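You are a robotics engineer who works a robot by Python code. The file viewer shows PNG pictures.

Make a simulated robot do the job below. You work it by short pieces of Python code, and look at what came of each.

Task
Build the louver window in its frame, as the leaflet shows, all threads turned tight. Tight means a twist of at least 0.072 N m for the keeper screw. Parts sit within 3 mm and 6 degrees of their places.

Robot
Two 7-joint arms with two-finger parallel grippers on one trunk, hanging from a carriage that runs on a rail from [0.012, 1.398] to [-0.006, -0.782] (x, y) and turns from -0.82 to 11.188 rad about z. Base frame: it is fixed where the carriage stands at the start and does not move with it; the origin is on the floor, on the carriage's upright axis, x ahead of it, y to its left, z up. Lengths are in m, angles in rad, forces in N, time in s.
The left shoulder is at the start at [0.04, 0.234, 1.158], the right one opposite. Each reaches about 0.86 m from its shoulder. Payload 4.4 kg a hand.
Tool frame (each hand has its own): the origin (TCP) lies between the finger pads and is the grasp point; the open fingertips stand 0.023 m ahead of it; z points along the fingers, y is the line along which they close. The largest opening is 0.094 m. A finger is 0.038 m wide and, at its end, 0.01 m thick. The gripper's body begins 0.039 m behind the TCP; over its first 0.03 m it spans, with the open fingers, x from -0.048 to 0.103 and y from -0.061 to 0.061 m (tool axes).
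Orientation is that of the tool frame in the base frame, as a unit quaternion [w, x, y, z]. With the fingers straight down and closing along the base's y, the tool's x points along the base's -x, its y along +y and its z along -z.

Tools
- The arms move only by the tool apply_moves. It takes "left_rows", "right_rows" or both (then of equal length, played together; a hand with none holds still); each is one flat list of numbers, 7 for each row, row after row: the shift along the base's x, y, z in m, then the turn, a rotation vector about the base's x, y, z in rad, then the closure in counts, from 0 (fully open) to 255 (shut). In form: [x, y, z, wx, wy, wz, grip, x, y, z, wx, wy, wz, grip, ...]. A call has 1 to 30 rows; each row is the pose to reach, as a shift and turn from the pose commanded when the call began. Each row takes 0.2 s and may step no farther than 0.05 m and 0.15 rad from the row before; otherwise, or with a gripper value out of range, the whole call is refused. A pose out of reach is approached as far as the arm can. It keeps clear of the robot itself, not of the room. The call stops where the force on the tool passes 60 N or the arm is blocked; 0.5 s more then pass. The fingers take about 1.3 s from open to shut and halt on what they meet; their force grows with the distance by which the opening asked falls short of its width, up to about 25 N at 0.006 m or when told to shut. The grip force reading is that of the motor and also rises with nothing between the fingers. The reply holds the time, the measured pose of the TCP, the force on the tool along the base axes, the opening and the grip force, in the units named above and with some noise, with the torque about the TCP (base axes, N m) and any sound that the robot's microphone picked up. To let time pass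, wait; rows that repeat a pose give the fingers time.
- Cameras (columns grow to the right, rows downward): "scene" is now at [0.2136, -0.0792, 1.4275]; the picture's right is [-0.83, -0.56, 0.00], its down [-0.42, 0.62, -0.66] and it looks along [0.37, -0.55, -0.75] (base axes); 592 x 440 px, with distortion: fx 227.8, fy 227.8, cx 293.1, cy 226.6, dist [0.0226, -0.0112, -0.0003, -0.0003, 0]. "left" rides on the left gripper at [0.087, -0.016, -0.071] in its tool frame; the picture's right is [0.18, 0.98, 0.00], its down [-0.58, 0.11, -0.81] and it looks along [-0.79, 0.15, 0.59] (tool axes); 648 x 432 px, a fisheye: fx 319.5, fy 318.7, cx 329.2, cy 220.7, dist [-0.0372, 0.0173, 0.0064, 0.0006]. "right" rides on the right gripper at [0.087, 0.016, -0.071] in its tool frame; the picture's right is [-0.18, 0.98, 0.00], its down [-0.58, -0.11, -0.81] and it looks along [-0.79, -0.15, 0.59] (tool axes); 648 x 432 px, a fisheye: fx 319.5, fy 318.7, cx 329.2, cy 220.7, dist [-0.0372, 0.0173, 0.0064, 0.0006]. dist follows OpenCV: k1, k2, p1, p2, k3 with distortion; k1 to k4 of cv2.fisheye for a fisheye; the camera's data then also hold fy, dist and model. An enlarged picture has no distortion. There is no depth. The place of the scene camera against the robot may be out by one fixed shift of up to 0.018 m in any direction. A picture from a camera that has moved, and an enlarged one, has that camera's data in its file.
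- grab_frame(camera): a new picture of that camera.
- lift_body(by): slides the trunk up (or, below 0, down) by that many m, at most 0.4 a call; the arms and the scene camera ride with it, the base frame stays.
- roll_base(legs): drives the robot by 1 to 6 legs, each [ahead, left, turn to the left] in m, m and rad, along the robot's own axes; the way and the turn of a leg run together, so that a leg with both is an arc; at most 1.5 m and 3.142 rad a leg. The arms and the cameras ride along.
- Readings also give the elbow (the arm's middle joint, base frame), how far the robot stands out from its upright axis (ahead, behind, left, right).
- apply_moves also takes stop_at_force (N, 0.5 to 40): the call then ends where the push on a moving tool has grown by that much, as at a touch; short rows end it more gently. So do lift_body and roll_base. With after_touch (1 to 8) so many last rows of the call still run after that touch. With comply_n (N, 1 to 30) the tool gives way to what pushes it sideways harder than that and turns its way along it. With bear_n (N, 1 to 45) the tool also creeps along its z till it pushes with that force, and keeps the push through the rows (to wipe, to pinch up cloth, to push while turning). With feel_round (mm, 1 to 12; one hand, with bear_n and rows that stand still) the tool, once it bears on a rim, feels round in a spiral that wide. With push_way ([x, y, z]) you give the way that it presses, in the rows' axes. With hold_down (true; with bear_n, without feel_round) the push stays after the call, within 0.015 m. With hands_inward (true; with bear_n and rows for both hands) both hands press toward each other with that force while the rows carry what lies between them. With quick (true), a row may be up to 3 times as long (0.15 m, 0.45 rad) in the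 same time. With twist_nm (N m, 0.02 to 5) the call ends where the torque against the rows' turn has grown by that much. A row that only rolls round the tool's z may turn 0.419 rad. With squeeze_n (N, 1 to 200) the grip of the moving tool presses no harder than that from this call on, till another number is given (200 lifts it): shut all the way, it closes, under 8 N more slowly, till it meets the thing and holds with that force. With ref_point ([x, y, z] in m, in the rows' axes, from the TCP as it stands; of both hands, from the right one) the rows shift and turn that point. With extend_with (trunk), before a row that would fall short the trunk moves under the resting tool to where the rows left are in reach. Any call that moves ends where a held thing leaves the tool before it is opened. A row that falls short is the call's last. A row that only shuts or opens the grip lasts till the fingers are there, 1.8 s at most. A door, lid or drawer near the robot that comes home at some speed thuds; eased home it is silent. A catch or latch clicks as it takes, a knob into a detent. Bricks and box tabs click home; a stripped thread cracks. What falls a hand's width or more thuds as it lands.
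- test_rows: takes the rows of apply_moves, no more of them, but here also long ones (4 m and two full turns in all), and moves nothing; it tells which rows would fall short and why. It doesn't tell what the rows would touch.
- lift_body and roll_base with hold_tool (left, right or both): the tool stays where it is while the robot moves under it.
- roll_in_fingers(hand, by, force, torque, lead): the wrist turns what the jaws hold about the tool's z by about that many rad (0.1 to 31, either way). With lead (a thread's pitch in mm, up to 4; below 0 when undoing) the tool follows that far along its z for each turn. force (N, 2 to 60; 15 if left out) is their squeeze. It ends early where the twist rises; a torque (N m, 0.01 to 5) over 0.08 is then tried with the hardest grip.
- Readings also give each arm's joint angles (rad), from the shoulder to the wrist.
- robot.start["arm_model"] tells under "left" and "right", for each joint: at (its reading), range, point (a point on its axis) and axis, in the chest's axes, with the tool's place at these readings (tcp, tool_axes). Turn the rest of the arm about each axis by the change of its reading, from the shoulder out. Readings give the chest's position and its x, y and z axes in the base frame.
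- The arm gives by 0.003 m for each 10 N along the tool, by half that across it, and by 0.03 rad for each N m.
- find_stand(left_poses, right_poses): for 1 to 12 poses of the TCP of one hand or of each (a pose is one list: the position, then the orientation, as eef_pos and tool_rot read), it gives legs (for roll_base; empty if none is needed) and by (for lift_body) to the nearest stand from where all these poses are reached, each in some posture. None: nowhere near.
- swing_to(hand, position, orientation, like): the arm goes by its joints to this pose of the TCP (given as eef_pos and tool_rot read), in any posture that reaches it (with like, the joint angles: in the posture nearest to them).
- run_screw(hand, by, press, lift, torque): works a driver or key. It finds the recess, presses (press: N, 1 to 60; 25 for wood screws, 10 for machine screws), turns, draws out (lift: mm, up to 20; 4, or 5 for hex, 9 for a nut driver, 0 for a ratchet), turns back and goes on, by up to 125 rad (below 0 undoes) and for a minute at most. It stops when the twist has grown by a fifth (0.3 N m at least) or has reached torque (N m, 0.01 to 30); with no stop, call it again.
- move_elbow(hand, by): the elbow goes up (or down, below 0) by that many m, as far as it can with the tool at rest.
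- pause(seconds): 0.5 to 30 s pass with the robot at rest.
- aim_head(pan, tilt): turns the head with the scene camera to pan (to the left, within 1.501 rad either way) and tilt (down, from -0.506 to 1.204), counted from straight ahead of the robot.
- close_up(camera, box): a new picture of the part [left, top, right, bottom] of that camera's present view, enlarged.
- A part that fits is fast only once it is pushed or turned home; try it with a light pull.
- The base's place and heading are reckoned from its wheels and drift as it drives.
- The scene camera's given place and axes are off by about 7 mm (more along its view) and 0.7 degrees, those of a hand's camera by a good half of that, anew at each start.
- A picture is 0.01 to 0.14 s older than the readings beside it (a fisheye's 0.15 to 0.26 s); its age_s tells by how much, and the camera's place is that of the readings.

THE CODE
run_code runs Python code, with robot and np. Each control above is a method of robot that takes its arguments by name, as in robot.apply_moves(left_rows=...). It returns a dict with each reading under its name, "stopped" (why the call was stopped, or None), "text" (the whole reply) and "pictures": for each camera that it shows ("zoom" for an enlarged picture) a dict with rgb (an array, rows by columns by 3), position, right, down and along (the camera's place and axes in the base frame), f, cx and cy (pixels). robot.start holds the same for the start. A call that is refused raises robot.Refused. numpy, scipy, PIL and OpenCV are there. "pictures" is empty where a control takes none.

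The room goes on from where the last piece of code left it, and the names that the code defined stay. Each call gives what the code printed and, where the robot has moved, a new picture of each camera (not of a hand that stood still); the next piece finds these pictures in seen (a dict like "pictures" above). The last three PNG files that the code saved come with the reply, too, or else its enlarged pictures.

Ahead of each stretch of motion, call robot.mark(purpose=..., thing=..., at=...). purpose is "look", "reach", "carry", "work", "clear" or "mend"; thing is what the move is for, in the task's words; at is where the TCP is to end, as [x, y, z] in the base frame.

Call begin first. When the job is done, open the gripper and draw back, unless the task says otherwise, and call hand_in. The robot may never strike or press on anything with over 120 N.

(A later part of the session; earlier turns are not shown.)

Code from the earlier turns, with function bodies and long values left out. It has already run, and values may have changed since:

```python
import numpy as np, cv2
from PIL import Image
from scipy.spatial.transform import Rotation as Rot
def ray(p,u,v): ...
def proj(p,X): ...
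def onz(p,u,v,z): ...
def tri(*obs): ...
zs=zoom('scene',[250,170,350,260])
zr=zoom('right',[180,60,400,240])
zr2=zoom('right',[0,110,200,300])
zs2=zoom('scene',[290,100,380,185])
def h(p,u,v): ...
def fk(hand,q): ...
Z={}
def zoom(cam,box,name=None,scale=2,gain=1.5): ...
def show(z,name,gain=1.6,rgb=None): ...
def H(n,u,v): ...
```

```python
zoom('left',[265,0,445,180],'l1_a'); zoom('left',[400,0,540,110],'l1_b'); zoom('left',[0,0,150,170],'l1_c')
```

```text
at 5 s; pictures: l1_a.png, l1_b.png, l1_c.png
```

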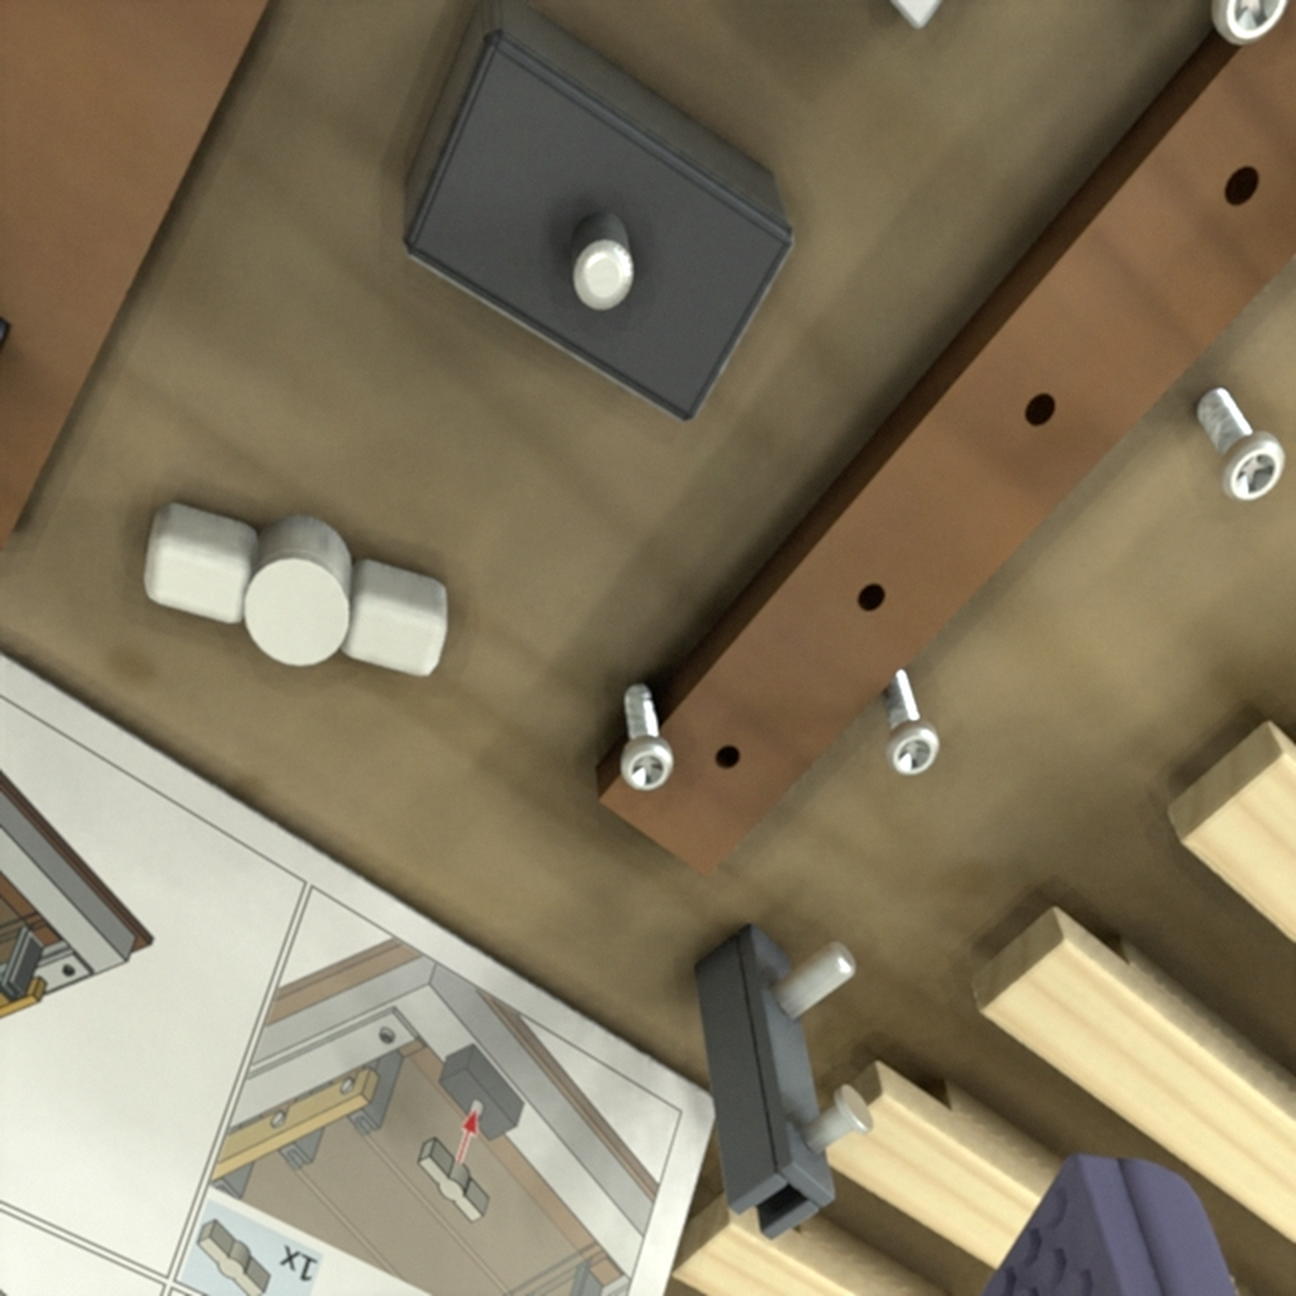

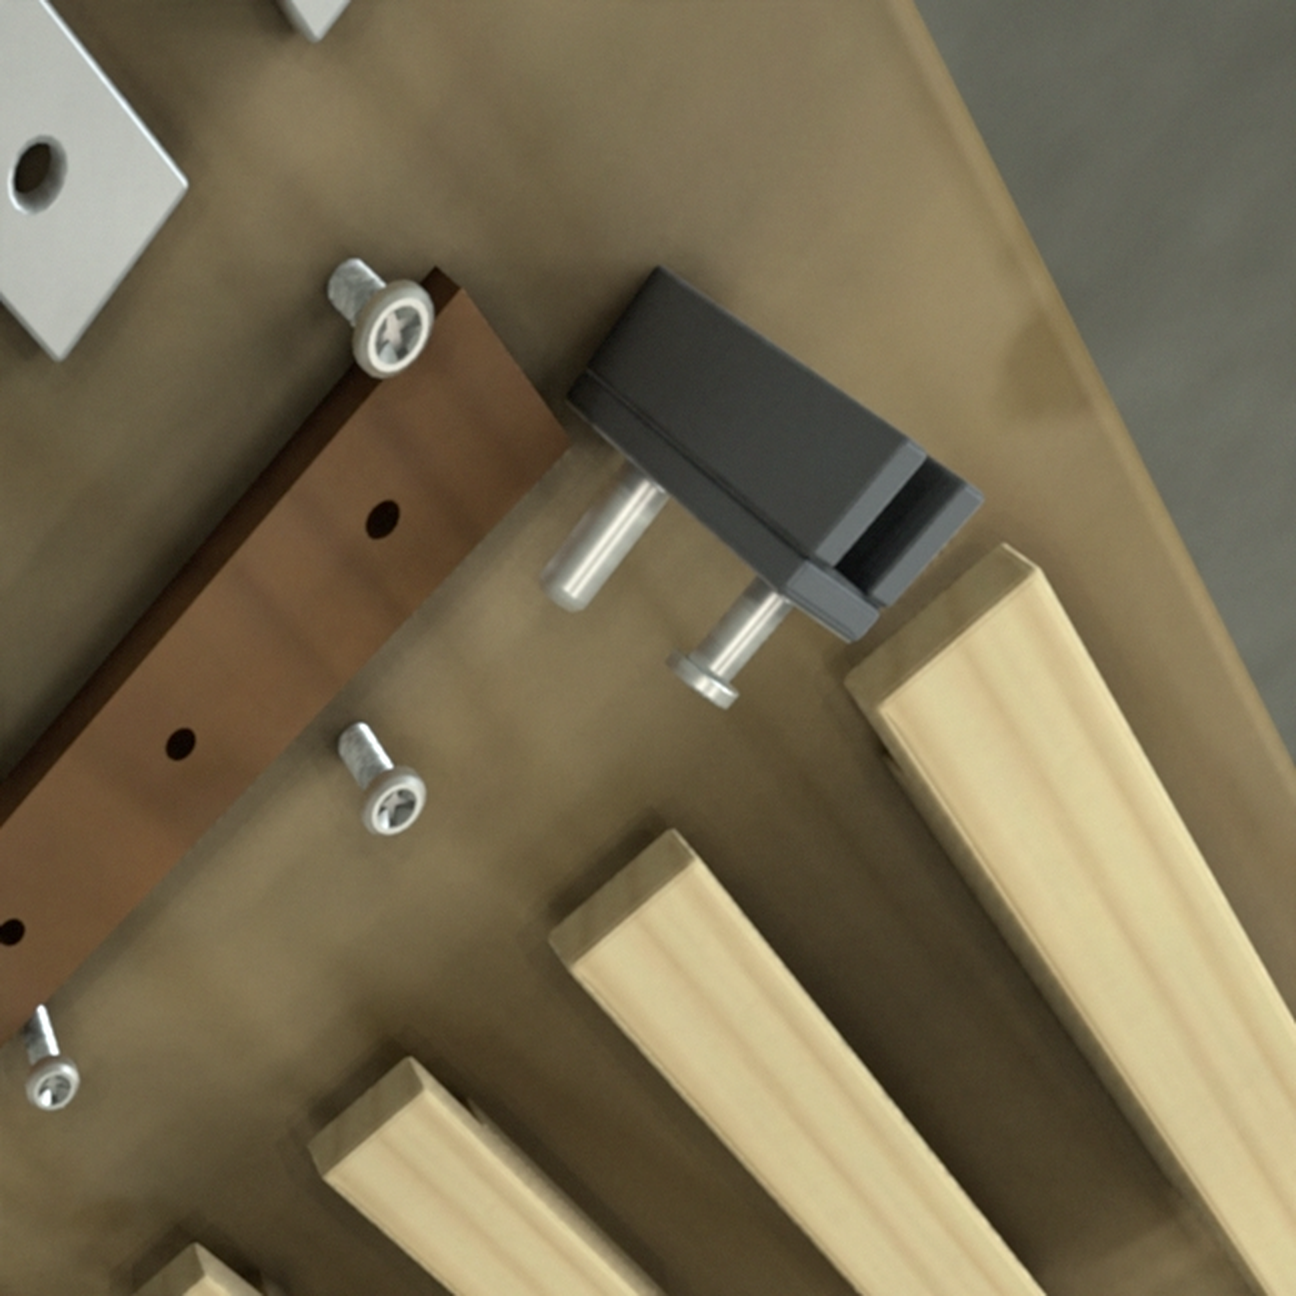

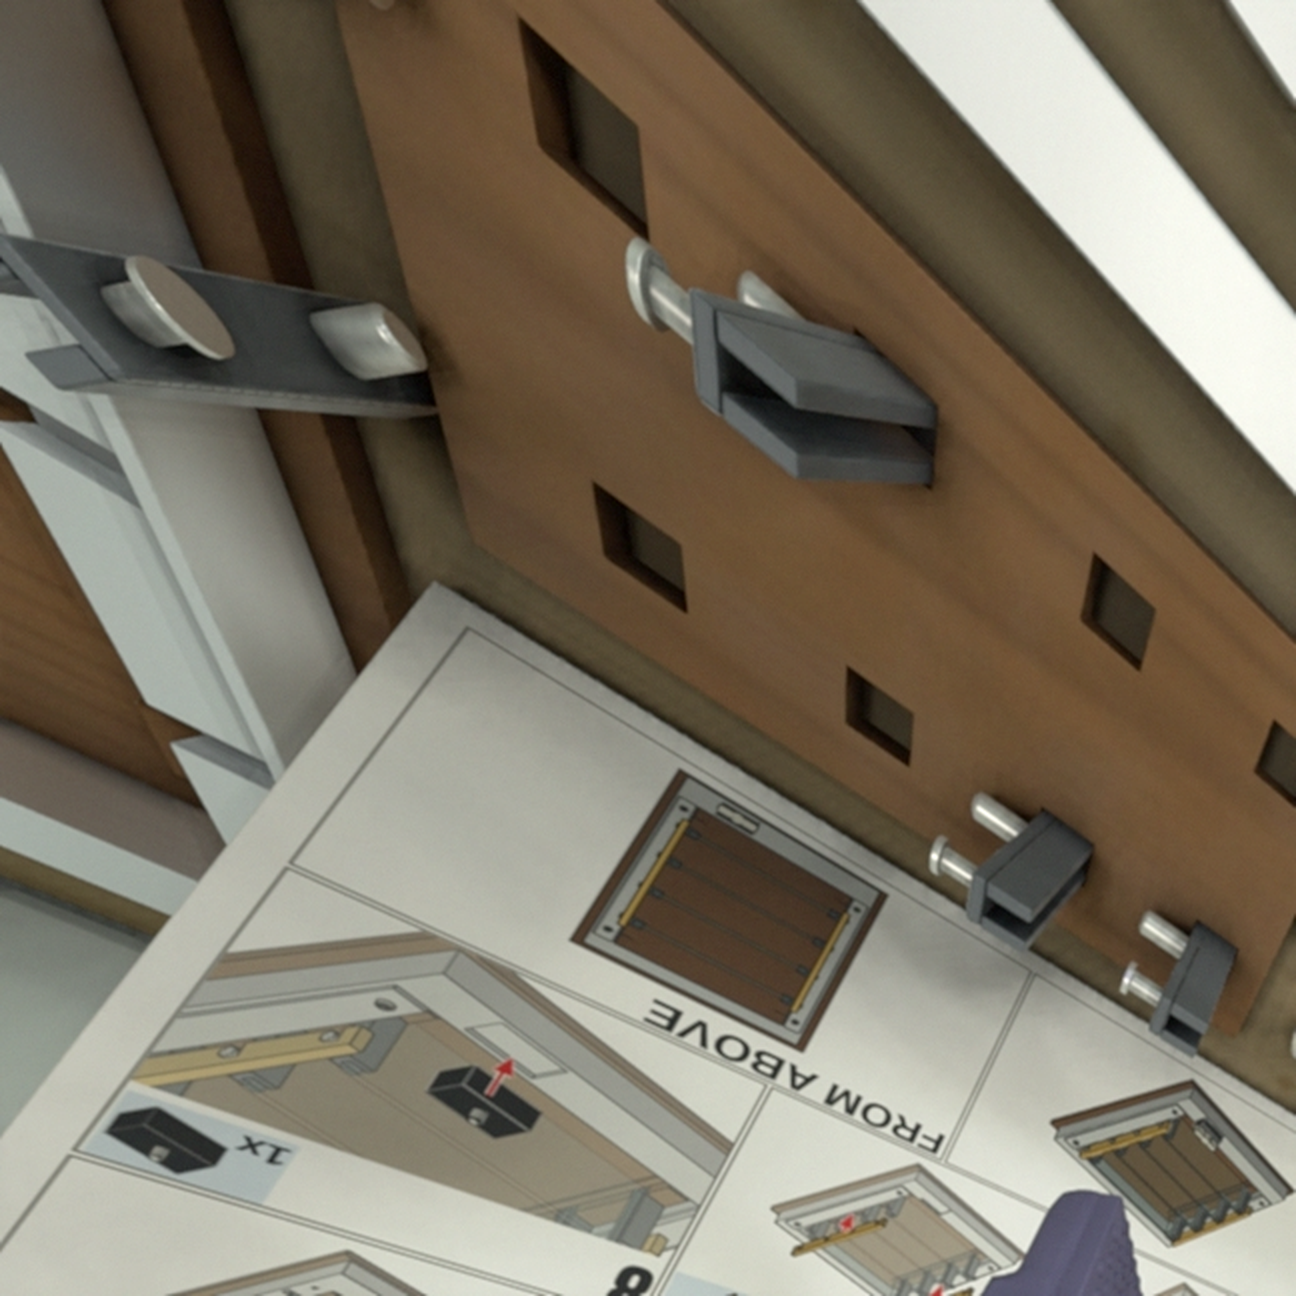

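```python
from scipy.optimize import least_squares
from scipy.sparse import lil_matrix
for n,z,c in [('s0_a',zs,'scene'),('s0_b',zs2,'scene'),('r0_a',zr,'right'),('r0_b',zr2,'right')]:
    z['scale']=2; z['cam']=c; z['stand']=0; z['shot']=c+'0'; Z[n]=z
for n,z in Z.items():
    if 'stand' not in z: z['stand']=1; z['shot']=z['cam']+'1'
print({k:Z['r1_jamb'][k] for k in Z['r1_jamb'] if k!='rgb'}); print({k:seen['right'][k] for k in seen['right'] if k!='rgb'})
OBS={}
def add(view,**pts):
    for k,v in pts.items(): OBS[(view,k)]=v
add('s1_clips',N1fl=(206,668),N1fr=(263,639),N1nr=(280,684),N1nl=(221,716),N2fl=(387,571),N2fr=(441,542),N2nr=(460,583),N2nl=(405,615),
 N4fl=(717,394),N4fr=(764,366),N4nr=(788,403),N4nl=(738,432),F3fl=(473,311),F3fr=(523,286),F3nr=(540,323),F3nl=(490,348),F4fl=(627,235),F4fr=(673,211),F4nr=(692,244),F4nl=(645,269),
 Rnr=(894,405),Rnl=(199,800),SAr=(889,539),SBr=(963,679),HLn=(1083,346))
add('r1_jamb',N4nr=(940,614),N4nl=(999,631),N4fl=(965,692),N4fr=(901,674),F4nr=(793,855),F4nl=(848,869),F4fl=(821,913),F4fr=(765,900),Rnr=(866,500),SAr=(1053,347),SBr=(1229,68),HLn=(709,357),HLf=(339,1243),FrNL=(967,5))
add('s1_frame',HLn=(478,688),HLf=(167,256),HRn=(950,417),HRf=(588,77),Pfl=(846,537),Pfr=(937,480),Pnr=(992,531),Pnl=(897,590),FrNR=(1080,489),FrNL=(532,829),FrFR=(570,21),SAr=(322,843))
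add('r1_far',HRn=(873,699),HRf=(987,1196),Pnr=(930,514),Pnl=(1102,577),Pfl=(1103,699),Pfr=(951,644),FrNR=(747,421),FrFR=(972,1233))
add('l1_c',N4nr=(520,18),N4nl=(638,125),N4fl=(649,237),N4fr=(537,143),F4nr=(593,482),F4nl=(683,546),F4fl=(687,612),F4fr=(602,551),F3nr=(846,666),F3nl=(914,713),F3fl=(911,766),F3fr=(846,722),N2nr=(1095,553),N2nl=(1155,607),N2fl=(1141,670),N2fr=(1081,620))
add('l1_a',K1=(727,756),K2=(871,597),K3=(1040,409),K4=(1241,185),stud=(603,273),Sc1=(646,768),Sc2=(912,752),Sc3=(1252,471),Hd=(297,611))
add('l1_b',K4=(382,519),K3=(180,744),Sc4=(396,331),Sc3=(394,804),SAl=(38,174))
add('s1_scr',K1=(516,291),K2=(533,396),K3=(552,510),K4=(572,634),stud=(755,285),Sc1=(547,240),Sc2=(437,392),Sc3=(433,620),Sc4=(641,627),Hd=(745,102),SAl=(805,481),SBl=(829,620),N1fl=(959,168),N1fr=(1005,143),N1nr=(1020,179),N1nl=(973,206))
add('s0_a',K1=(371,579),K2=(459,626),K3=(552,675),K4=(647,726),stud=(622,454),Sc1=(386,513),Sc2=(394,623),Sc3=(544,728),Hd=(453,402),SAl=(741,591),SBl=(843,648))
add('r0_a',K1=(874,808),K2=(850,717),K3=(823,614),stud=(570,776),Sc1=(822,859),Sc2=(927,770),Sc3=(918,582),Sc4=(685,498),Hd=(641,898),SAl=(541,545),SBl=(491,401),N1nr=(315,746),N1nl=(369,741),N1fl=(389,778),N1fr=(334,783))
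add('r0_b',SAr=(973,504),SBr=(897,423),Pnr=(338,568),Pnl=(421,554),Pfl=(496,597),Pfr=(416,609),HRn=(428,638),FrNR=(247,575),FrNL=(738,495))
add('s0_b',HRf=(517,317),FrFR=(465,275))

CAL={'right':np.zeros(6),'left':np.zeros(6),'scene':np.zeros(6)}; STAND={}; SHOT={}; PT={}; REF=1
def corr(p,cal=None,st=None,sh=None):
    cal=CAL[p['cam']] if cal is None else cal
    st=STAND.get(p['stand'],np.zeros(3)) if st is None else st
    sh=SHOT.get(p['shot'],np.zeros(6)) if sh is None else sh
    R=np.array([p['right'],p['down'],p['along']],float).T
    U,_,Vt=np.linalg.svd(R); R=U@Vt
    c=cal+sh
    o=np.array(p['position'])+R@c[:3]; R=R@Rot.from_rotvec(c[3:]).as_matrix()
    Rz=Rot.from_rotvec([0,0,st[2]]).as_matrix(); c0=np.array([0.5,-0.9,0])
    o=Rz@(o-c0)+c0+np.r_[st[:2],0]; R=Rz@R
    q={k:v for k,v in p.items()}; q.update(position=o,right=R[:,0],down=R[:,1],along=R[:,2]); return q
def HC(n,u,v):
    p,u,v=H(n,u,v); return corr(p),u,v
PRI=[]   # extra priors: functions of PT -> residual array
def BA(verbose=True,sig=0.0008,shp=0.0003,shr=0.001):
    names=sorted({k for (_,k) in OBS}); 
    names=[k for k in names if len({Z[v]['shot'] for (v,kk) in OBS if kk==k})>=2]
    obs=[(v,k) for (v,k) in OBS if k in names]
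    views=sorted({v for v,k in obs}); shots=sorted({Z[v]['shot'] for v in views}); stands=sorted({Z[v]['stand'] for v in views}-{REF}); cams=['right','left','scene']
    x0=[CAL[c] for c in cams]+[STAND.get(s,np.zeros(3)) for s in stands]+[SHOT.get(s,np.zeros(6)) for s in shots]
    for k in names: x0.append(tri(*[HC(v,*OBS[(v,kk)]) for (v,kk) in obs if kk==k])[0])
    x0=np.concatenate(x0); i1=18; i2=i1+3*len(stands); i3=i2+6*len(shots)
    D={}
    for v in views:
        ks=[k for (vv,k) in obs if vv==v]; p=Z[v]; R=np.array([p['right'],p['down'],p['along']],float)
        D[v]=(np.array([names.index(k) for k in ks]),np.array([np.linalg.solve(R.T,ray(*H(v,*OBS[(v,k)]))[1]) for k in ks]),ks)
    def res(x,det=False):
        out=[]; X=x[i3:].reshape(-1,3); dd={}
        for v in views:
            p=Z[v]; ci=cams.index(p['cam']); st=np.zeros(3) if p['stand']==REF else x[i1+3*stands.index(p['stand']):][:3]
            q=corr(p,x[6*ci:6*ci+6],st,x[i2+6*shots.index(p['shot']):][:6])
            R=np.array([q['right'],q['down'],q['along']]); d=(X[D[v][0]]-q['position'])@R.T; n=np.linalg.norm(d,axis=1,keepdims=True)
            e=d/n-D[v][1]; out.append((e/sig).ravel()); dd[v]=dict(zip(D[v][2],np.round(np.linalg.norm(e,axis=1)*n[:,0]*1000,2)))
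        if det: return dd
        out+= [x[0:3]/.003,x[3:6]/.006,x[6:9]/.003,x[9:12]/.006,x[12:15]/.012,x[15:18]/.012]
        out.append((x[i1:i2].reshape(-1,3)/[.008,.008,.015]).ravel()); out.append((x[i2:i3].reshape(-1,6)/([shp]*3+[shr]*3)).ravel())
        P=dict(zip(names,X))
        for f in PRI: out.append(np.atleast_1d(f(P,x)))
        return np.concatenate(out)
    s=least_squares(res,x0,loss='soft_l1',f_scale=2.0,x_scale=1e-3); x=s.x
    sd=np.sqrt(np.diag(np.linalg.inv(s.jac.T@s.jac)))
    for i,c in enumerate(cams): CAL[c]=x[6*i:6*i+6].copy()
    for i,c in enumerate(stands): STAND[c]=x[i1+3*i:i1+3*i+3].copy()
    for i,c in enumerate(shots): SHOT[c]=x[i2+6*i:i2+6*i+6].copy()
    for i,k in enumerate(names): PT[k]=x[i3+3*i:i3+3*i+3].copy()
    if verbose:
        for i,c in enumerate(cams): print(c,CAL[c]*1000,'+-',sd[6*i:6*i+6]*1000)
        print({k:v*1000 for k,v in STAND.items()}); 
        for c in shots: print(c,SHOT[c]*1000)
        for v,d in res(x,True).items(): print(v,'rms %.2f'%np.sqrt(np.mean(np.square(list(d.values())))),{k:float(e) for k,e in d.items() if e>0.6})
    return {k:sd[i3+3*i:i3+3*i+3] for i,k in enumerate(names)}
def level(*ks): return lambda P,x: np.array([P[k][2]-P[ks[0]][2] for k in ks[1:] if k in P])/.0003
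PRI=[level('N1fl','N1nr','N2fl','N4fl','N4nr','F3fl','F4fl','F4nr'),level('HLn','HLf','HRn','HRf'),level('K1','K2','K3','K4'),level('SAl','SBl','SAr','SBr'),level('Pfl','Pfr','Pnl','Pnr','FrNR','FrNL','FrFR'),level('Sc1','Sc2','Sc3','Sc4')]
sd=BA()
for k in PT: print(k,PT[k],sd[k]*1000)
```

```text
{'position': array([ 0.3404, -0.9616,  1.1919]), 'right': array([-0.2459,  0.9693,  0.    ]), 'down': array([0.572 , 0.1451, 0.8073]), 'along': array([ 0.7825,  0.1986, -0.5901]), 'f': 750.3, 'cx': 158.7, 'cy': 696.8, 'age_s': 0.172, 'scale': 2, 'cam': 'right', 'stand': 1, 'shot': 'right1'}
{'position': array([ 0.3404, -0.9616,  1.1919]), 'right': array([-0.2459,  0.9693,  0.    ]), 'down': array([0.572 , 0.1451, 0.8073]), 'along': array([ 0.7825,  0.1986, -0.5901]), 'f': 319.5, 'cx': 329.2, 'cy': 220.7, 'fy': 318.7, 'dist': array([-0.0372,  0.0173,  0.0064,  0.0006]), 'model': 'fisheye', 'age_s': 0.172}
right [ -0.6004   1.4605  -0.4063 -12.0111  -0.5568  -1.4283] +- [2.6313 2.3242 2.3458 2.9049 3.3956 2.605 ]
left [ 1.5253 -0.7719  0.1003 -4.015   5.8072  6.7477] +- [2.5343 2.2977 2.3834 3.6521 4.0145 3.2958]
scene [ 2.8018  0.1974 19.0016 -1.9278  8.5649  5.6809] +- [2.6546 2.3669 3.6478 1.6772 3.6281 3.4066]
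{0: array([ 1.3121,  0.8845, -0.1221])}
left1 [ 0.0148 -0.0077  0.001  -0.1059  0.1456  0.1639]
right0 [-0.1539  0.013  -0.0923 -0.4894 -0.7594 -0.2244]
right1 [0.1474 0.0012 0.0881 0.2413 0.7406 0.1844]
scene0 [-0.1593  0.0804  0.     -0.6151 -1.437   0.0313]
scene1 [ 0.1612 -0.0803  0.0093  0.5999  1.5457  0.0071]
l1_a rms 0.10 {}
l1_b rms 0.12 {}
l1_c rms 0.11 {}
r0_a rms 0.24 {}
r0_b rms 0.63 {'HRn': 1.27, 'FrNL': 0.7}
r1_far rms 0.14 {}
r1_jamb rms 0.19 {}
s0_a rms 0.23 {}
s0_b rms 0.21 {}
s1_clips rms 0.32 {'N4nr': 0.65}
s1_frame rms 0.39 {'Pfl': 0.64, 'Pfr': 0.73}
s1_scr rms 0.44 {'Sc1': 0.86, 'Sc2': 0.65, 'Sc3': 0.85, 'N1fr': 0.61}
F3fl [ 0.5556 -0.7124  0.8508] [2.7669 2.4147 3.8068]
F3fr [ 0.5564 -0.7302  0.8492] [2.8853 2.4599 4.2503]
F3nl [ 0.5409 -0.7123  0.8512] [2.7931 2.4635 4.2359]
F3nr [ 0.5413 -0.7295  0.851 ] [2.7776 2.4384 4.1928]
F4fl [ 0.5552 -0.7668  0.8508] [2.7359 2.3391 3.8071]
F4fr [ 0.5547 -0.7839  0.8512] [2.7303 2.3359 3.8404]
F4nl [ 0.5413 -0.7666  0.8498] [2.663  2.3243 3.8442]
F4nr [ 0.5408 -0.7834  0.8509] [2.6582 2.3203 3.8052]
FrFR [ 0.7257 -1.127   0.88  ] [4.2044 4.1813 3.5795]
FrNL [ 0.3792 -0.8476  0.88  ] [2.2858 2.3024 3.5614]
FrNR [ 0.3761 -1.1231  0.8801] [2.644  3.9511 3.5823]
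HLf [ 0.6913 -0.866   0.8748] [3.6974 2.6656 3.6391]
HLn [ 0.4347 -0.8635  0.8748] [2.3093 2.3484 3.6289]
HRf [ 0.6891 -1.1121  0.8748] [3.9047 4.0425 3.6375]
HRn [ 0.4321 -1.1089  0.8748] [2.6239 3.8538 3.6379]
Hd [ 0.5522 -0.5473  0.8541] [2.8988 3.2044 3.8258]
K1 [ 0.5298 -0.4674  0.851 ] [2.9097 3.7692 3.7862]
K2 [ 0.494  -0.4669  0.851 ] [2.7644 3.7527 3.7908]
K3 [ 0.4581 -0.4666  0.8511] [2.661  3.7403 3.7856]
K4 [ 0.4221 -0.4662  0.851 ] [2.6108 3.7352 3.7888]
N1fl [ 0.4921 -0.6047  0.8509] [2.566  2.8269 3.7956]
N1fr [ 0.4912 -0.6213  0.8513] [2.5813 2.7418 3.8711]
N1nl [ 0.4776 -0.6043  0.8506] [2.5495 2.8247 3.8547]
N1nr [ 0.4772 -0.6209  0.8507] [2.5021 2.7323 3.8021]
N2fl [ 0.4912 -0.6579  0.8508] [2.4947 2.5318 3.8059]
N2fr [ 0.4917 -0.6751  0.8497] [2.5369 2.4938 4.2029]
N2nl [ 0.4766 -0.6581  0.8515] [2.4812 2.5373 4.1765]
N2nr [ 0.477  -0.6749  0.8503] [2.4705 2.482  4.158 ]
N4fl [ 0.49  -0.766  0.851] [2.4402 2.2764 3.7985]
N4fr [ 0.4902 -0.783   0.8512] [2.4446 2.2728 3.8094]
N4nl [ 0.4759 -0.7662  0.8501] [2.4003 2.2673 3.8128]
N4nr [ 0.4757 -0.7826  0.851 ] [2.3934 2.2672 3.7984]
Pfl [ 0.41   -1.0253  0.88  ] [2.4576 3.1845 3.5692]
Pfr [ 0.4093 -1.0759  0.88  ] [2.5435 3.5633 3.5809]
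Pnl [ 0.3809 -1.0248  0.8801] [2.4615 3.1812 3.577 ]
Pnr [ 0.3809 -1.0761  0.88  ] [2.5486 3.5666 3.5801]
Rnr [ 0.4583 -0.811   0.8501] [2.3772 2.2761 3.8813]
SAl [ 0.4265 -0.5331  0.8476] [2.5033 3.2397 3.7896]
SAr [ 0.424  -0.7889  0.8476] [2.3009 2.2392 3.7927]
SBl [ 0.3872 -0.5302  0.8476] [2.5012 3.2734 3.7971]
SBr [ 0.3789 -0.7858  0.8475] [2.2944 2.241  3.7899]
Sc1 [ 0.5349 -0.484   0.8644] [2.8978 3.6412 3.6807]
Sc2 [ 0.5052 -0.4472  0.8644] [2.8329 3.9097 3.6869]
Sc3 [ 0.4426 -0.4387  0.8644] [2.677  3.9548 3.6781]
Sc4 [ 0.4093 -0.4885  0.8644] [2.5485 3.5556 3.6802]
stud [ 0.479  -0.541   0.8758] [2.5766 3.19   3.6271]
at 5 s; pictures: none, as the robot has not moved
```

```python
def T(*o):
    X,e=tri(*[HC(*a) for a in o]); return X,np.round(np.array(e)*1000,2)
print('C1 top back corners', T(('s1_clips',1044,381),('r1_jamb',950,383)), T(('s1_clips',1002,402),('r1_jamb',1026,396)))
print('C1 front tips', T(('s1_clips',1017,349),('r1_jamb',910,463)), T(('s1_clips',981,370),('r1_jamb',977,482)))
print('C1 head',T(('s1_clips',1051,450),('r1_jamb',1019,268)),'pin',T(('s1_clips',1049,521),('r1_jamb',969,152)))
print('C2 head',T(('s1_clips',818,272),('r1_jamb',903,759),('l1_c',182,305)),'pin',T(('s1_clips',814,344),('r1_jamb',876,655),('l1_c',402,338)))
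print('C4 head',T(('s1_clips',636,378),('r1_jamb',1149,823),('l1_c',634,283)),'pin',T(('s1_clips',659,435),('r1_jamb',1074,712)))
print('C8',T(('l1_b',703,688),('s1_scr',390,724),('r0_a',872,567)), T(('l1_b',985,497),('s1_scr',385,848)),T(('l1_b',660,266),('r0_a',800,308)))
print('C7',T(('l1_a',855,1110),('s1_scr',270,265),('r0_a',1032,965)), T(('l1_a',842,960),('s1_scr',347,315),('r0_a',1026,848)), T(('l1_a',749,925),('s1_scr',410,281),('r0_a',1002,833)))
zoom('right',[335,20,425,110],'r1_n'); zoom('right',[400,0,510,140],'r1_c');zoom('scene',[262,222,322,297],'s1_j')
for n in ('r1_n','r1_c','s1_j'): Z[n]['stand']=1; Z[n]['shot']=Z[n]['cam']+'1'
```

```text
C1 top back corners (array([ 0.4171, -0.8349,  0.9129]), array([0.02, 0.02])) (array([ 0.4167, -0.8215,  0.9134]), array([1.12, 1.12]))
C1 front tips (array([ 0.4297, -0.8342,  0.912 ]), array([0.2, 0.2])) (array([ 0.4291, -0.8217,  0.9132]), array([0.18, 0.18]))
C1 head (array([ 0.403 , -0.8286,  0.902 ]), array([0.33, 0.33])) pin (array([ 0.3992, -0.8285,  0.8601]), array([0.66, 0.66]))
C2 head (array([ 0.5005, -0.7992,  0.9062]), array([16.26, 16.55, 32.58])) pin (array([ 0.4995, -0.7969,  0.865 ]), array([15.69, 16.53, 32.07]))
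C4 head (array([ 0.4835, -0.7405,  0.9038]), array([1.65, 0.21, 1.65])) pin (array([ 0.4839, -0.7435,  0.8598]), array([0.6, 0.6]))
C8 (array([ 0.4084, -0.4427,  0.9038]), array([0.41, 0.35, 0.33])) (array([ 0.3804, -0.4426,  0.9133]), array([0.91, 0.91])) (array([ 0.3831, -0.455 ,  0.8398]), array([0.23, 0.23]))
C7 (array([ 0.5487, -0.4245,  0.9033]), array([0.12, 0.21, 0.15])) (array([ 0.5448, -0.4239,  0.8613]), array([0.26, 0.44, 0.27])) (array([ 0.559 , -0.4324,  0.8392]), array([0.4 , 0.65, 0.26]))
at 5 s; pictures: r1_n.png, r1_c.png, s1_j.png
```

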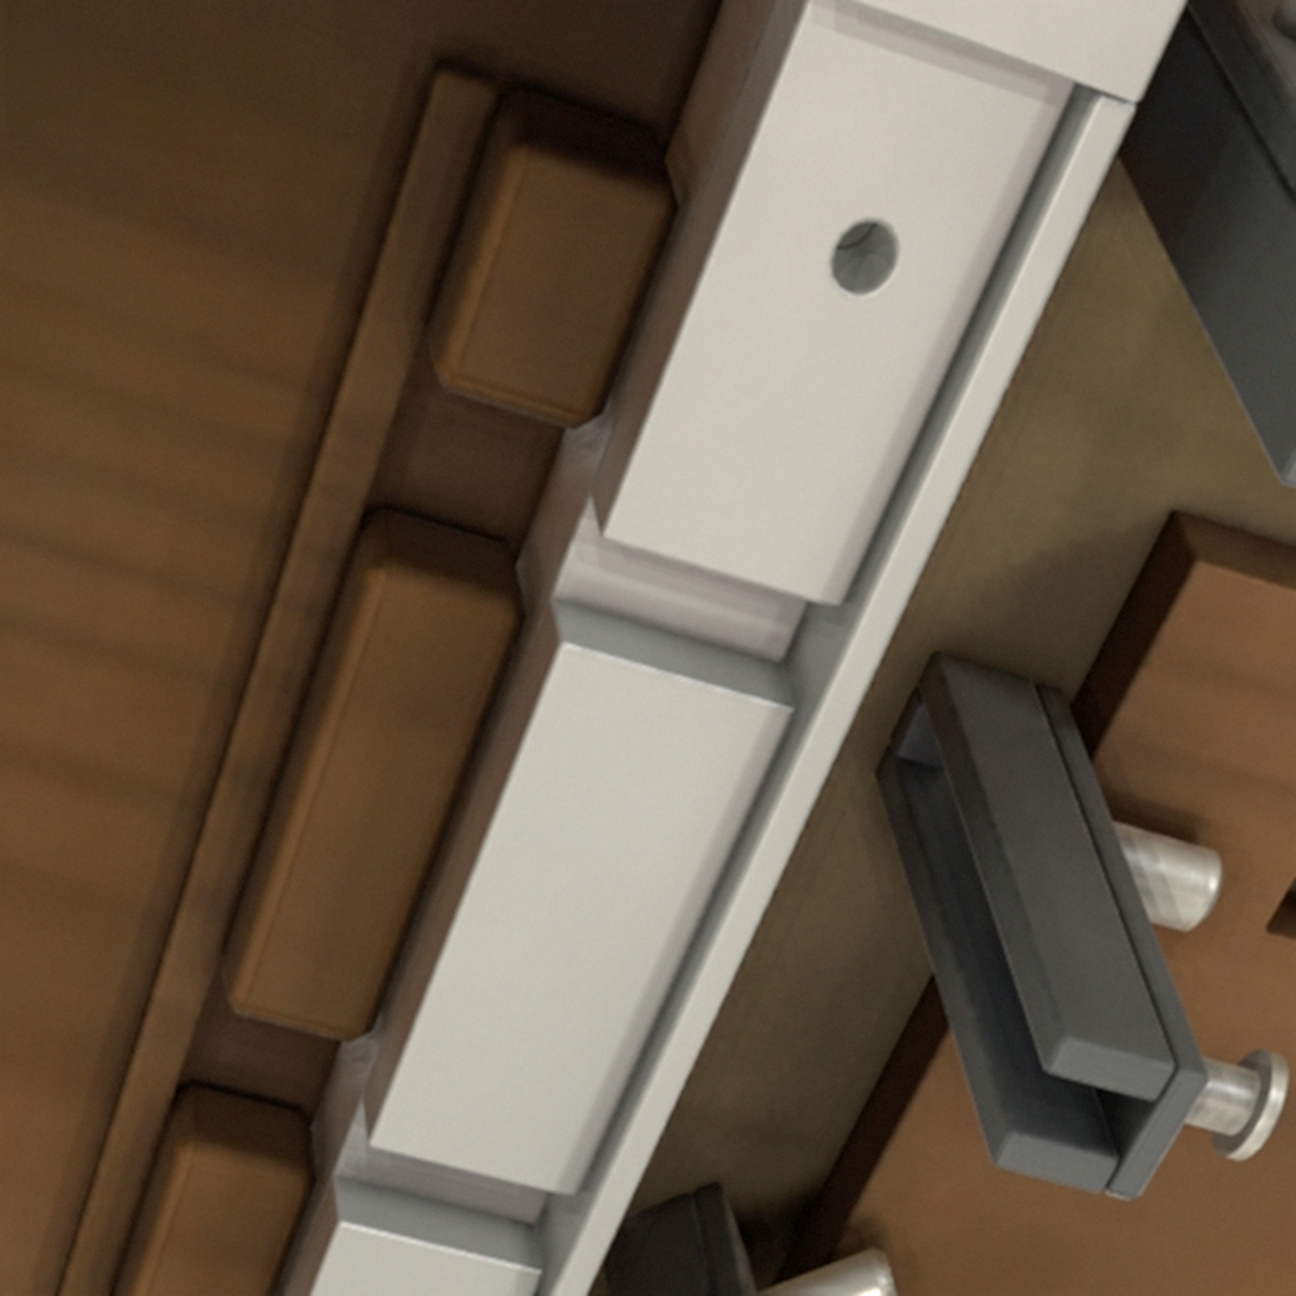

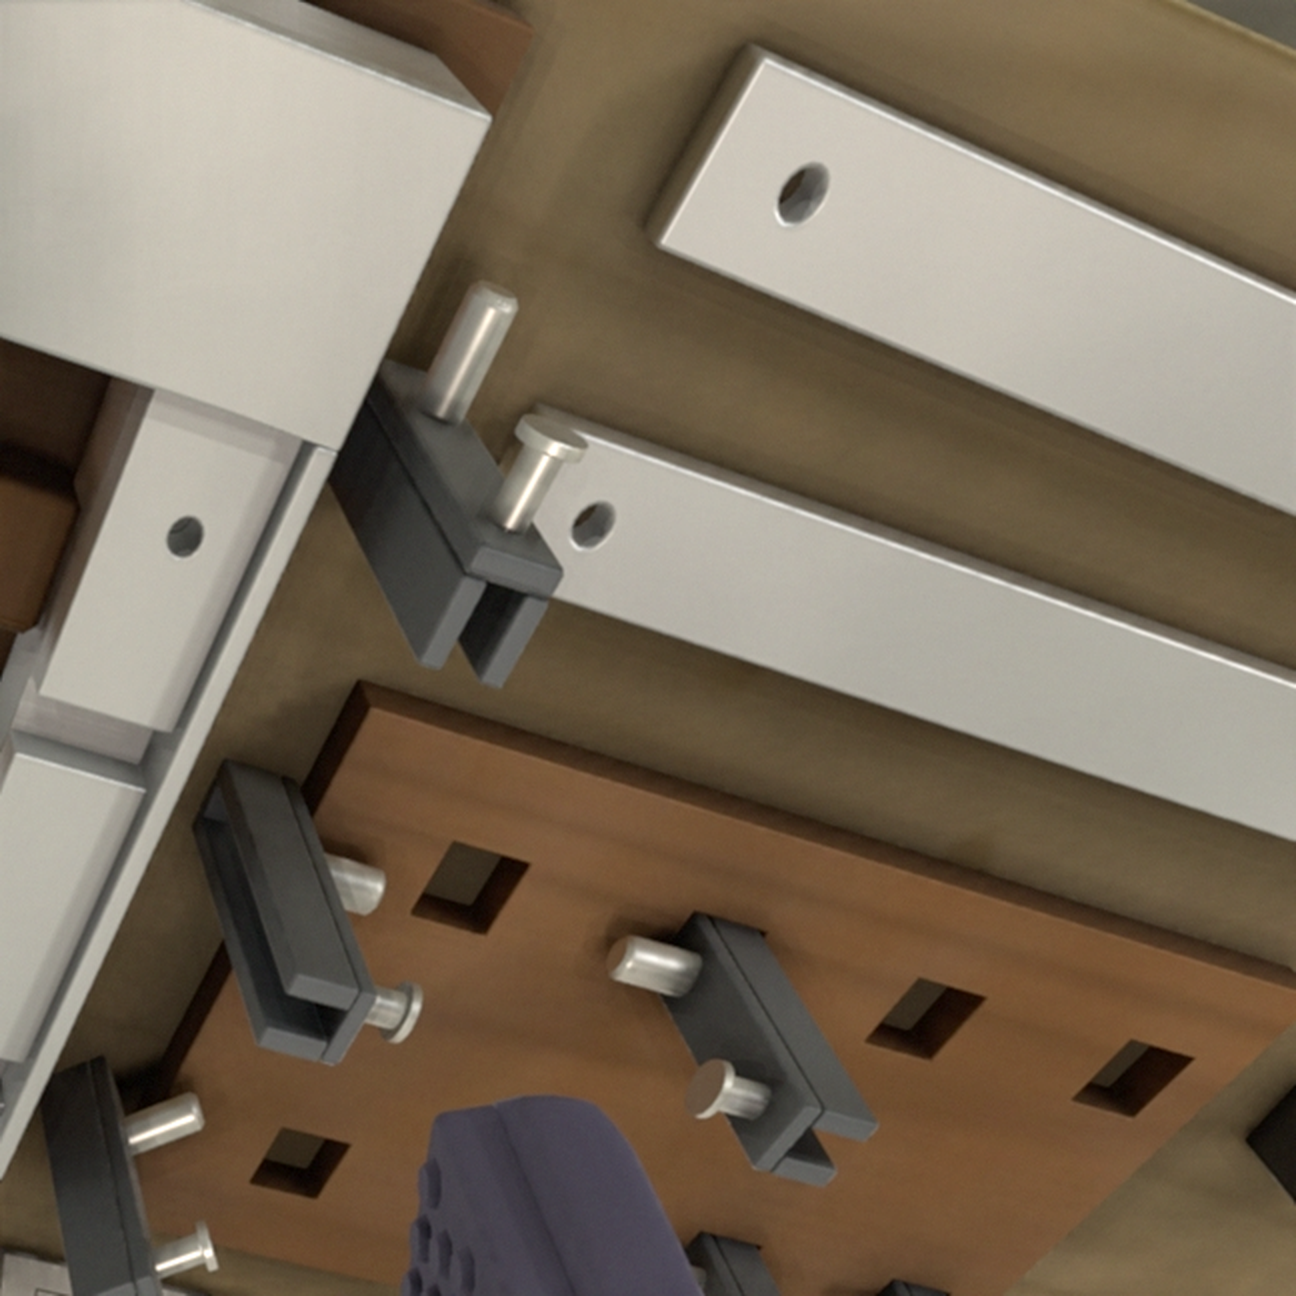

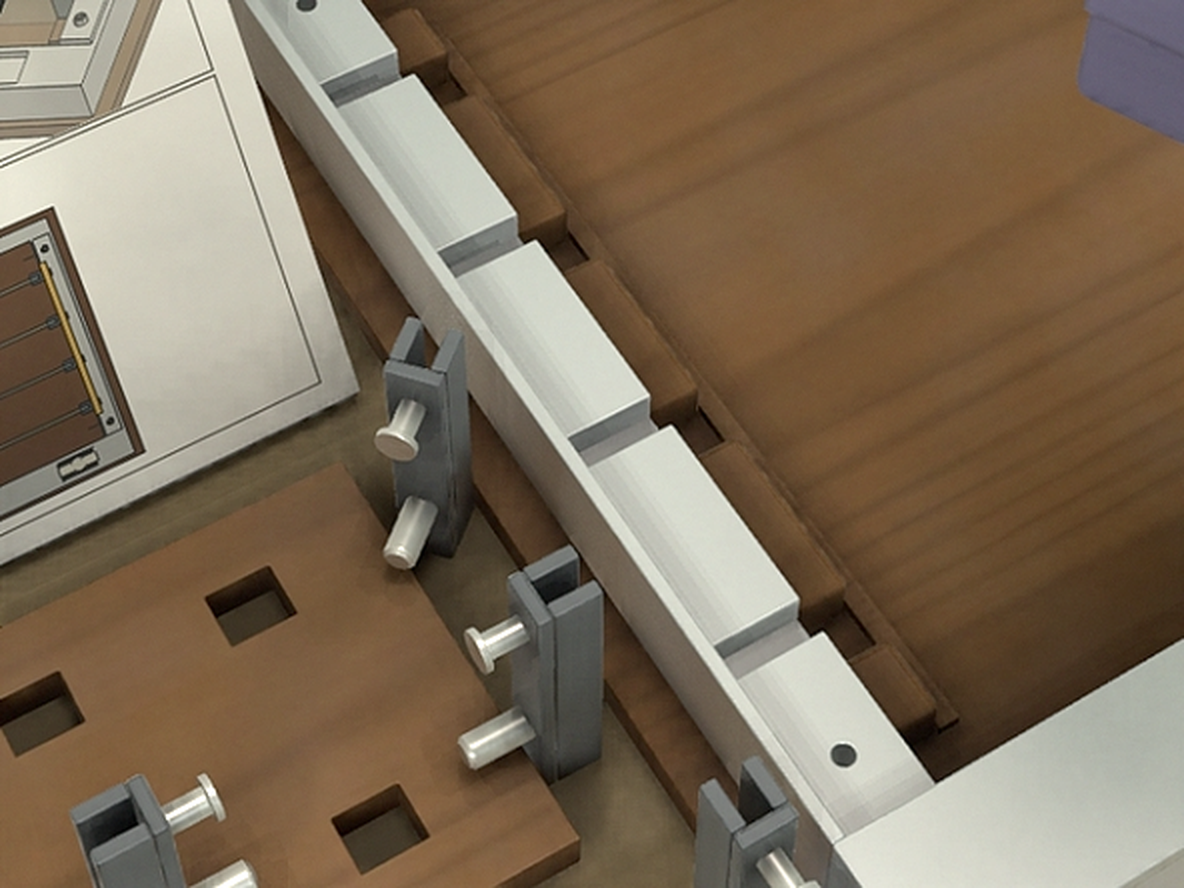

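```python
def Rz(a): return Rot.from_rotvec([0,0,a]).as_matrix()
def Rpsi(a): return Rz(a)@np.diag([-1.,1,-1])
def mount(s):
    al=np.array([-0.7927,0.149*s,0.591]); al/=np.linalg.norm(al)
    ri=np.array([0.149*s,0.7927,0]); ri/=np.linalg.norm(ri)
    return np.array([0.087,-0.016*s,-0.071]),np.array([ri,np.cross(al,ri),al]).T
MNT={'left':mount(1),'right':mount(-1)}
def toolof(p,hand):
    R=np.array([p['right'],p['down'],p['along']],float).T; U,_,Vt=np.linalg.svd(R); R=U@Vt
    Rt=R@MNT[hand][1].T; return np.array(p['position'])-Rt@MNT[hand][0],Rt
def pose(hand='right'):
    return toolof(robot.grab_frame(camera=hand)['pictures'][hand],hand)
def psi_of(R): return float(np.arctan2(-R[1,0],-R[0,0]))
def pstr(hand='right'):
    p,R=pose(hand); return '%s psi %.4f zaxis %s'%(p,psi_of(R),R[:,2])
GRIP={'left':0,'right':0}; LOG=[]
def cnt(gap): return float(np.clip(255*(1-gap/0.094),0,255))
def path(hand,wps,v=0.04,w=0.13,rad=0.03,n=None,start=None,ease=2.5):
    # wps: list of (pos, psi or R or None, grip or None)
    p0,R0=start or pose(hand); K=[np.r_[0,0,0,0,0,0,GRIP[hand]]]
    for wp in wps:
        p,a,g=(list(wp)+[None,None])[:3]
        k=K[-1].copy(); k[:3]=np.asarray(p,float)-p0
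        if a is not None:
            R=Rpsi(a) if np.isscalar(a) else a
            rv=Rot.from_matrix(R@R0.T).as_rotvec(); nn=np.linalg.norm(rv)
            if nn>1e-6:
                alt=rv*(nn-2*np.pi)/nn
                if np.linalg.norm(alt-K[-1][3:6])<np.linalg.norm(rv-K[-1][3:6]): rv=alt
            k[3:6]=rv
        if g is not None: k[6]=g
        K.append(k)
    K=np.array(K); D=[K[0]]
    for i in range(1,len(K)-1):
        l0=np.linalg.norm(K[i,:3]-K[i-1,:3]); l1=np.linalg.norm(K[i+1,:3]-K[i,:3])
        a=K[i]+(K[i-1]-K[i])*min(.45,rad/max(l0,1e-6)); b=K[i]+(K[i+1]-K[i])*min(.45,rad/max(l1,1e-6))
        for t in np.linspace(0,1,15): D.append((1-t)**2*a+2*t*(1-t)*K[i]+t*t*b)
    D.append(K[-1]); D=np.array(D); d=np.diff(D,axis=0)
    s=np.r_[0,np.cumsum(np.maximum.reduce([np.linalg.norm(d[:,:3],axis=1)/v,np.linalg.norm(d[:,3:6],axis=1)/w,np.abs(d[:,6])/45,np.full(len(d),1e-9)]))]
    if n is None: n=max(2,int(np.ceil(s[-1]+ease)))
    t=np.linspace(0,n,n*50+1); e=max(min(ease,n/2),1e-3); vel=np.minimum(1,np.minimum(t,n-t)/e); u=np.cumsum(vel); u=(u/u[-1])[50::50]*s[-1]
    return np.array([np.interp(u,s,D[:,j]) for j in range(7)]).T
LAST={}
def run(right=None,left=None,quiet=False,**kw):
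    a={}
    if right is not None: a['right_rows']=[float(x) for x in np.ravel(right)]
    if left is not None: a['left_rows']=[float(x) for x in np.ravel(left)]
    r=robot.apply_moves(**a,**kw); LAST['r']=r
    for hnd,rows in (('right',right),('left',left)):
        if rows is None: continue
        GRIP[hnd]=float(np.ravel(rows)[-1])
        if not quiet: print(hnd,pstr(hnd),'F',r[hnd+'_force'],'T',r[hnd+'_ft_torque'],'gap',r[hnd+'_finger_gap'],r[hnd+'_gripper_force'])
        LOG.append((hnd,r[hnd+'_eef_pos'],r[hnd+'_tool_rot'],pose(hnd),r[hnd+'_joint angles']))
    known=('time_s','left_','right_','trunk travel','robot x','stands out','chest','head pan')
    ex=[l for l in r['text'].split('\n') if not l.startswith(known)]
    if ex or r['stopped']: print('>>',r['stopped'],ex)
    return r
def go(wps,hand='right',v=0.04,w=0.13,rad=0.03,n=None,ease=2.5,**kw):
    return run(**{hand:path(hand,wps,v,w,rad,n,ease=ease)},**kw)
def test(right=None,left=None):
    a={}
    if right is not None: a['right_rows']=[float(x) for x in np.ravel(right)]
    if left is not None: a['left_rows']=[float(x) for x in np.ravel(left)]
    print(robot.test_rows(**a)['text'])
print(pstr('right')); print(pstr('left'))
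L=path('left',[([0.33,-0.17,1.12],)]); R_=path('right',[([0.423,-0.828,1.03],0.1,cnt(0.045)),([0.423,-0.828,0.975],0.02,cnt(0.036))],n=len(L))
print(R_); test(R_,L)
```

```text
[ 0.4261 -0.9395  1.121 ] psi 0.4343 zaxis [ 0.0011  0.0003 -1.    ]
[ 0.4943 -0.559   1.0795] psi 0.4346 zaxis [ 0.0007 -0.0014 -1.    ]
[[  0.       0.       0.       0.       0.       0.      35.5867]
 [  0.       0.       0.       0.       0.       0.     122.8089]
 [  0.       0.       0.       0.       0.       0.     157.    ]]
every row is in reach
at 5 s; pictures: scene
```

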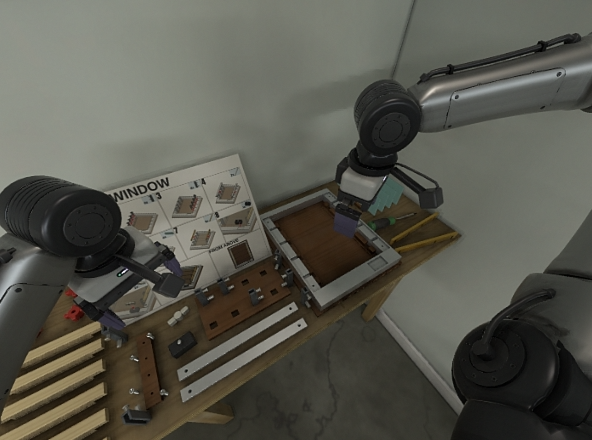

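```python
GRIP={'left':0.,'right':0.}
L=path('left',[([0.33,-0.17,1.12],)]); R_=path('right',[([0.423,-0.828,1.03],0.1,cnt(0.045)),([0.423,-0.828,0.975],0.02,cnt(0.036))],n=len(L))
print(R_); print(L[-1]); test(R_,L)
```

```text
[[ -0.0001   0.0027  -0.0022  -0.       0.      -0.0081   3.202 ]
 [ -0.0003   0.0106  -0.0087  -0.       0.0001  -0.0319  12.6826]
 [ -0.0007   0.0232  -0.0189  -0.       0.0002  -0.0695  27.6255]
 [ -0.001    0.0363  -0.0297  -0.       0.0004  -0.1089  43.3218]
 [ -0.0014   0.0495  -0.0404  -0.0001   0.0005  -0.1484  59.0181]
 [ -0.0018   0.0627  -0.0511  -0.0001   0.0006  -0.1879  74.7145]
 [ -0.0021   0.0758  -0.0619  -0.0001   0.0008  -0.2274  90.4108]
 [ -0.0025   0.089   -0.0727  -0.0001   0.0009  -0.2668 106.1028]
 [ -0.0028   0.1008  -0.0848  -0.0001   0.001   -0.3059 121.2958]
 [ -0.0031   0.1088  -0.0997  -0.0001   0.0011  -0.3421 134.5851]
 [ -0.0031   0.1115  -0.1164  -0.0001   0.0011  -0.3713 144.2115]
 [ -0.0031   0.1115  -0.1325  -0.0001   0.0012  -0.3947 151.3645]
 [ -0.0031   0.1115  -0.1427  -0.0001   0.0012  -0.4094 155.8615]
 [ -0.0031   0.1115  -0.146   -0.0001   0.0012  -0.4143 157.3404]]
[-0.1643  0.389   0.0405  0.      0.      0.      0.    ]
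every row is in reach
at 5 s; pictures: scene
```

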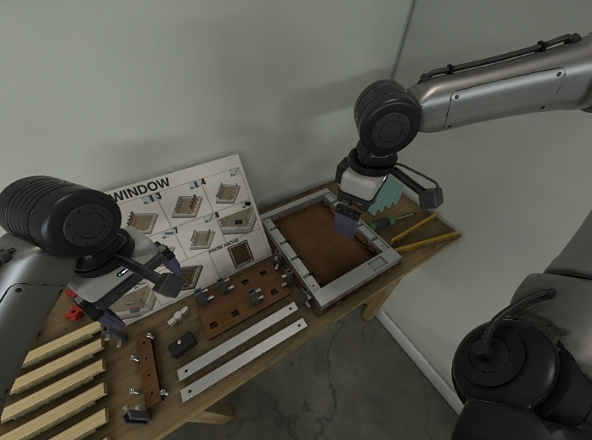

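```python
robot.mark(purpose='reach',thing='blade clip',at=[0.423,-0.828,0.975])
r=run(R_,L); print(r['text'])
```

```text
right [ 0.4231 -0.8276  0.9772] psi 0.0206 zaxis [ 0.0023 -0.0006 -1.    ] F [0.6, 0.4, 0.2] T [-0.03, 0.0, 0.03] gap 0.036 0.1
left [ 0.3314 -0.17    1.1192] psi 0.4342 zaxis [-0.0006 -0.0004 -1.    ] F [-0.5, 0.4, 0.6] T [0.0, -0.05, -0.03] gap 0.0938 0.1
>> None ["left joints allow a turn about the tool's z of: [3.665, -2.094]", "right joints allow a turn about the tool's z of: [1.571, -4.538]"]
time_s: 9.2
left_eef_pos: [0.3315, -0.1705, 1.1192]
left_tool_rot: [0.0, -0.215, 0.977, -0.001]
left_force: [-0.5, 0.4, 0.6]
left_ft_torque: [0.0, -0.05, -0.03]
left_finger_gap: 0.0938
left_gripper_force: 0.1
left_joint angles: [1.676, 0.956, -1.367, 1.723, 1.677, -1.847, 0.787]
left_elbow: [0.026, -0.0933, 1.1908]
right_eef_pos: [0.4214, -0.8278, 0.976]
right_tool_rot: [0.0, -0.01, 1.0, -0.001]
right_force: [0.6, 0.4, 0.2]
right_ft_torque: [-0.03, 0.0, 0.03]
right_finger_gap: 0.036
right_gripper_force: 0.1
right_joint angles: [-0.532, 2.295, 0.178, 2.454, 1.658, -0.817, 1.529]
right_elbow: [0.3829, -1.0674, 1.3591]
left joints allow a turn about the tool's z of: [3.665, -2.094]
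right joints allow a turn about the tool's z of: [1.571, -4.538]
trunk travel left (down, up): [-0.375, 0.395]
robot x, y, heading: [-0.0064, -0.6837, 0.437]
stands out: [0.576, 0.094, 0.599, 0.594]
chest position: [-0.0063, -0.6829, 1.1572]
chest axes: [[0.9073, 0.4205, 0.0], [-0.4205, 0.9073, 0.0], [0.0, 0.0, 1.0]]
head pan, tilt: [-0.976, 0.846]
at 9 s; pictures: scene, right, left
```

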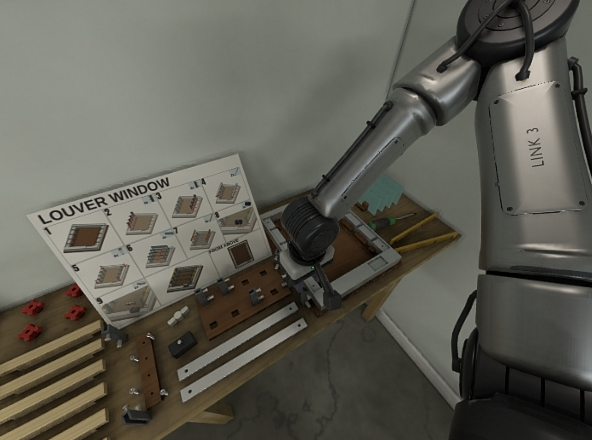

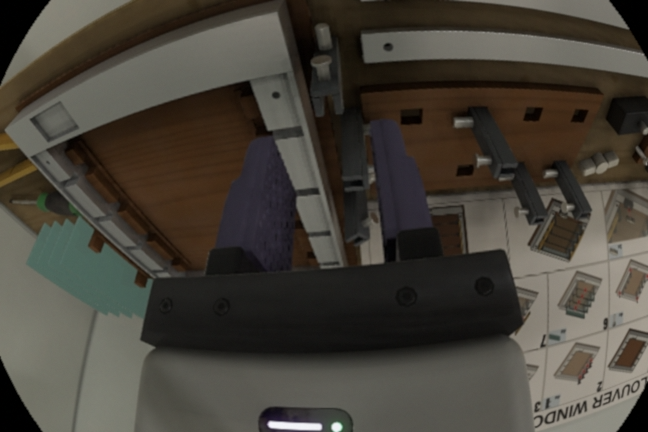

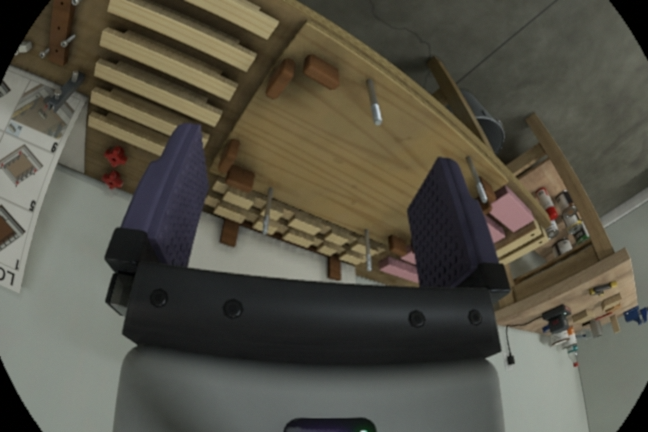

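```python
CUR={'stand':1,'n':2}
def shot(cam,box,name):
    z=zoom(cam,box,name); z['stand']=CUR['stand']
    z['shot']=cam+'_'+'_'.join('%.4f'%x for x in np.r_[z['position'],z['right'][:2]]); return z
shot('right',[235,15,415,195],'r2_a'); shot('right',[380,15,648,215],'r2_b'); shot('right',[0,20,240,290],'r2_c')
p0,R0=pose()
for x in (0.473,0.533,0.593,0.653):
    for ps in (-np.pi/2,np.pi/2):
        rows=np.r_[np.array([x,-0.885,0.93])-p0,0,0,ps-0.02,157]
        print(x,ps,robot.test_rows(right_rows=list(map(float,rows)))['text'])
```

```text
0.473 -1.5707963267948966 every row is in reach
0.473 1.5707963267948966 every row is in reach
0.533 -1.5707963267948966 every row is in reach
0.533 1.5707963267948966 every row is in reach
0.593 -1.5707963267948966 every row is in reach
0.593 1.5707963267948966 every row is in reach
0.653 -1.5707963267948966 every row is in reach
0.653 1.5707963267948966 every row is in reach
at 9 s; pictures: scene, r2_a.png, r2_b.png, r2_c.png
```

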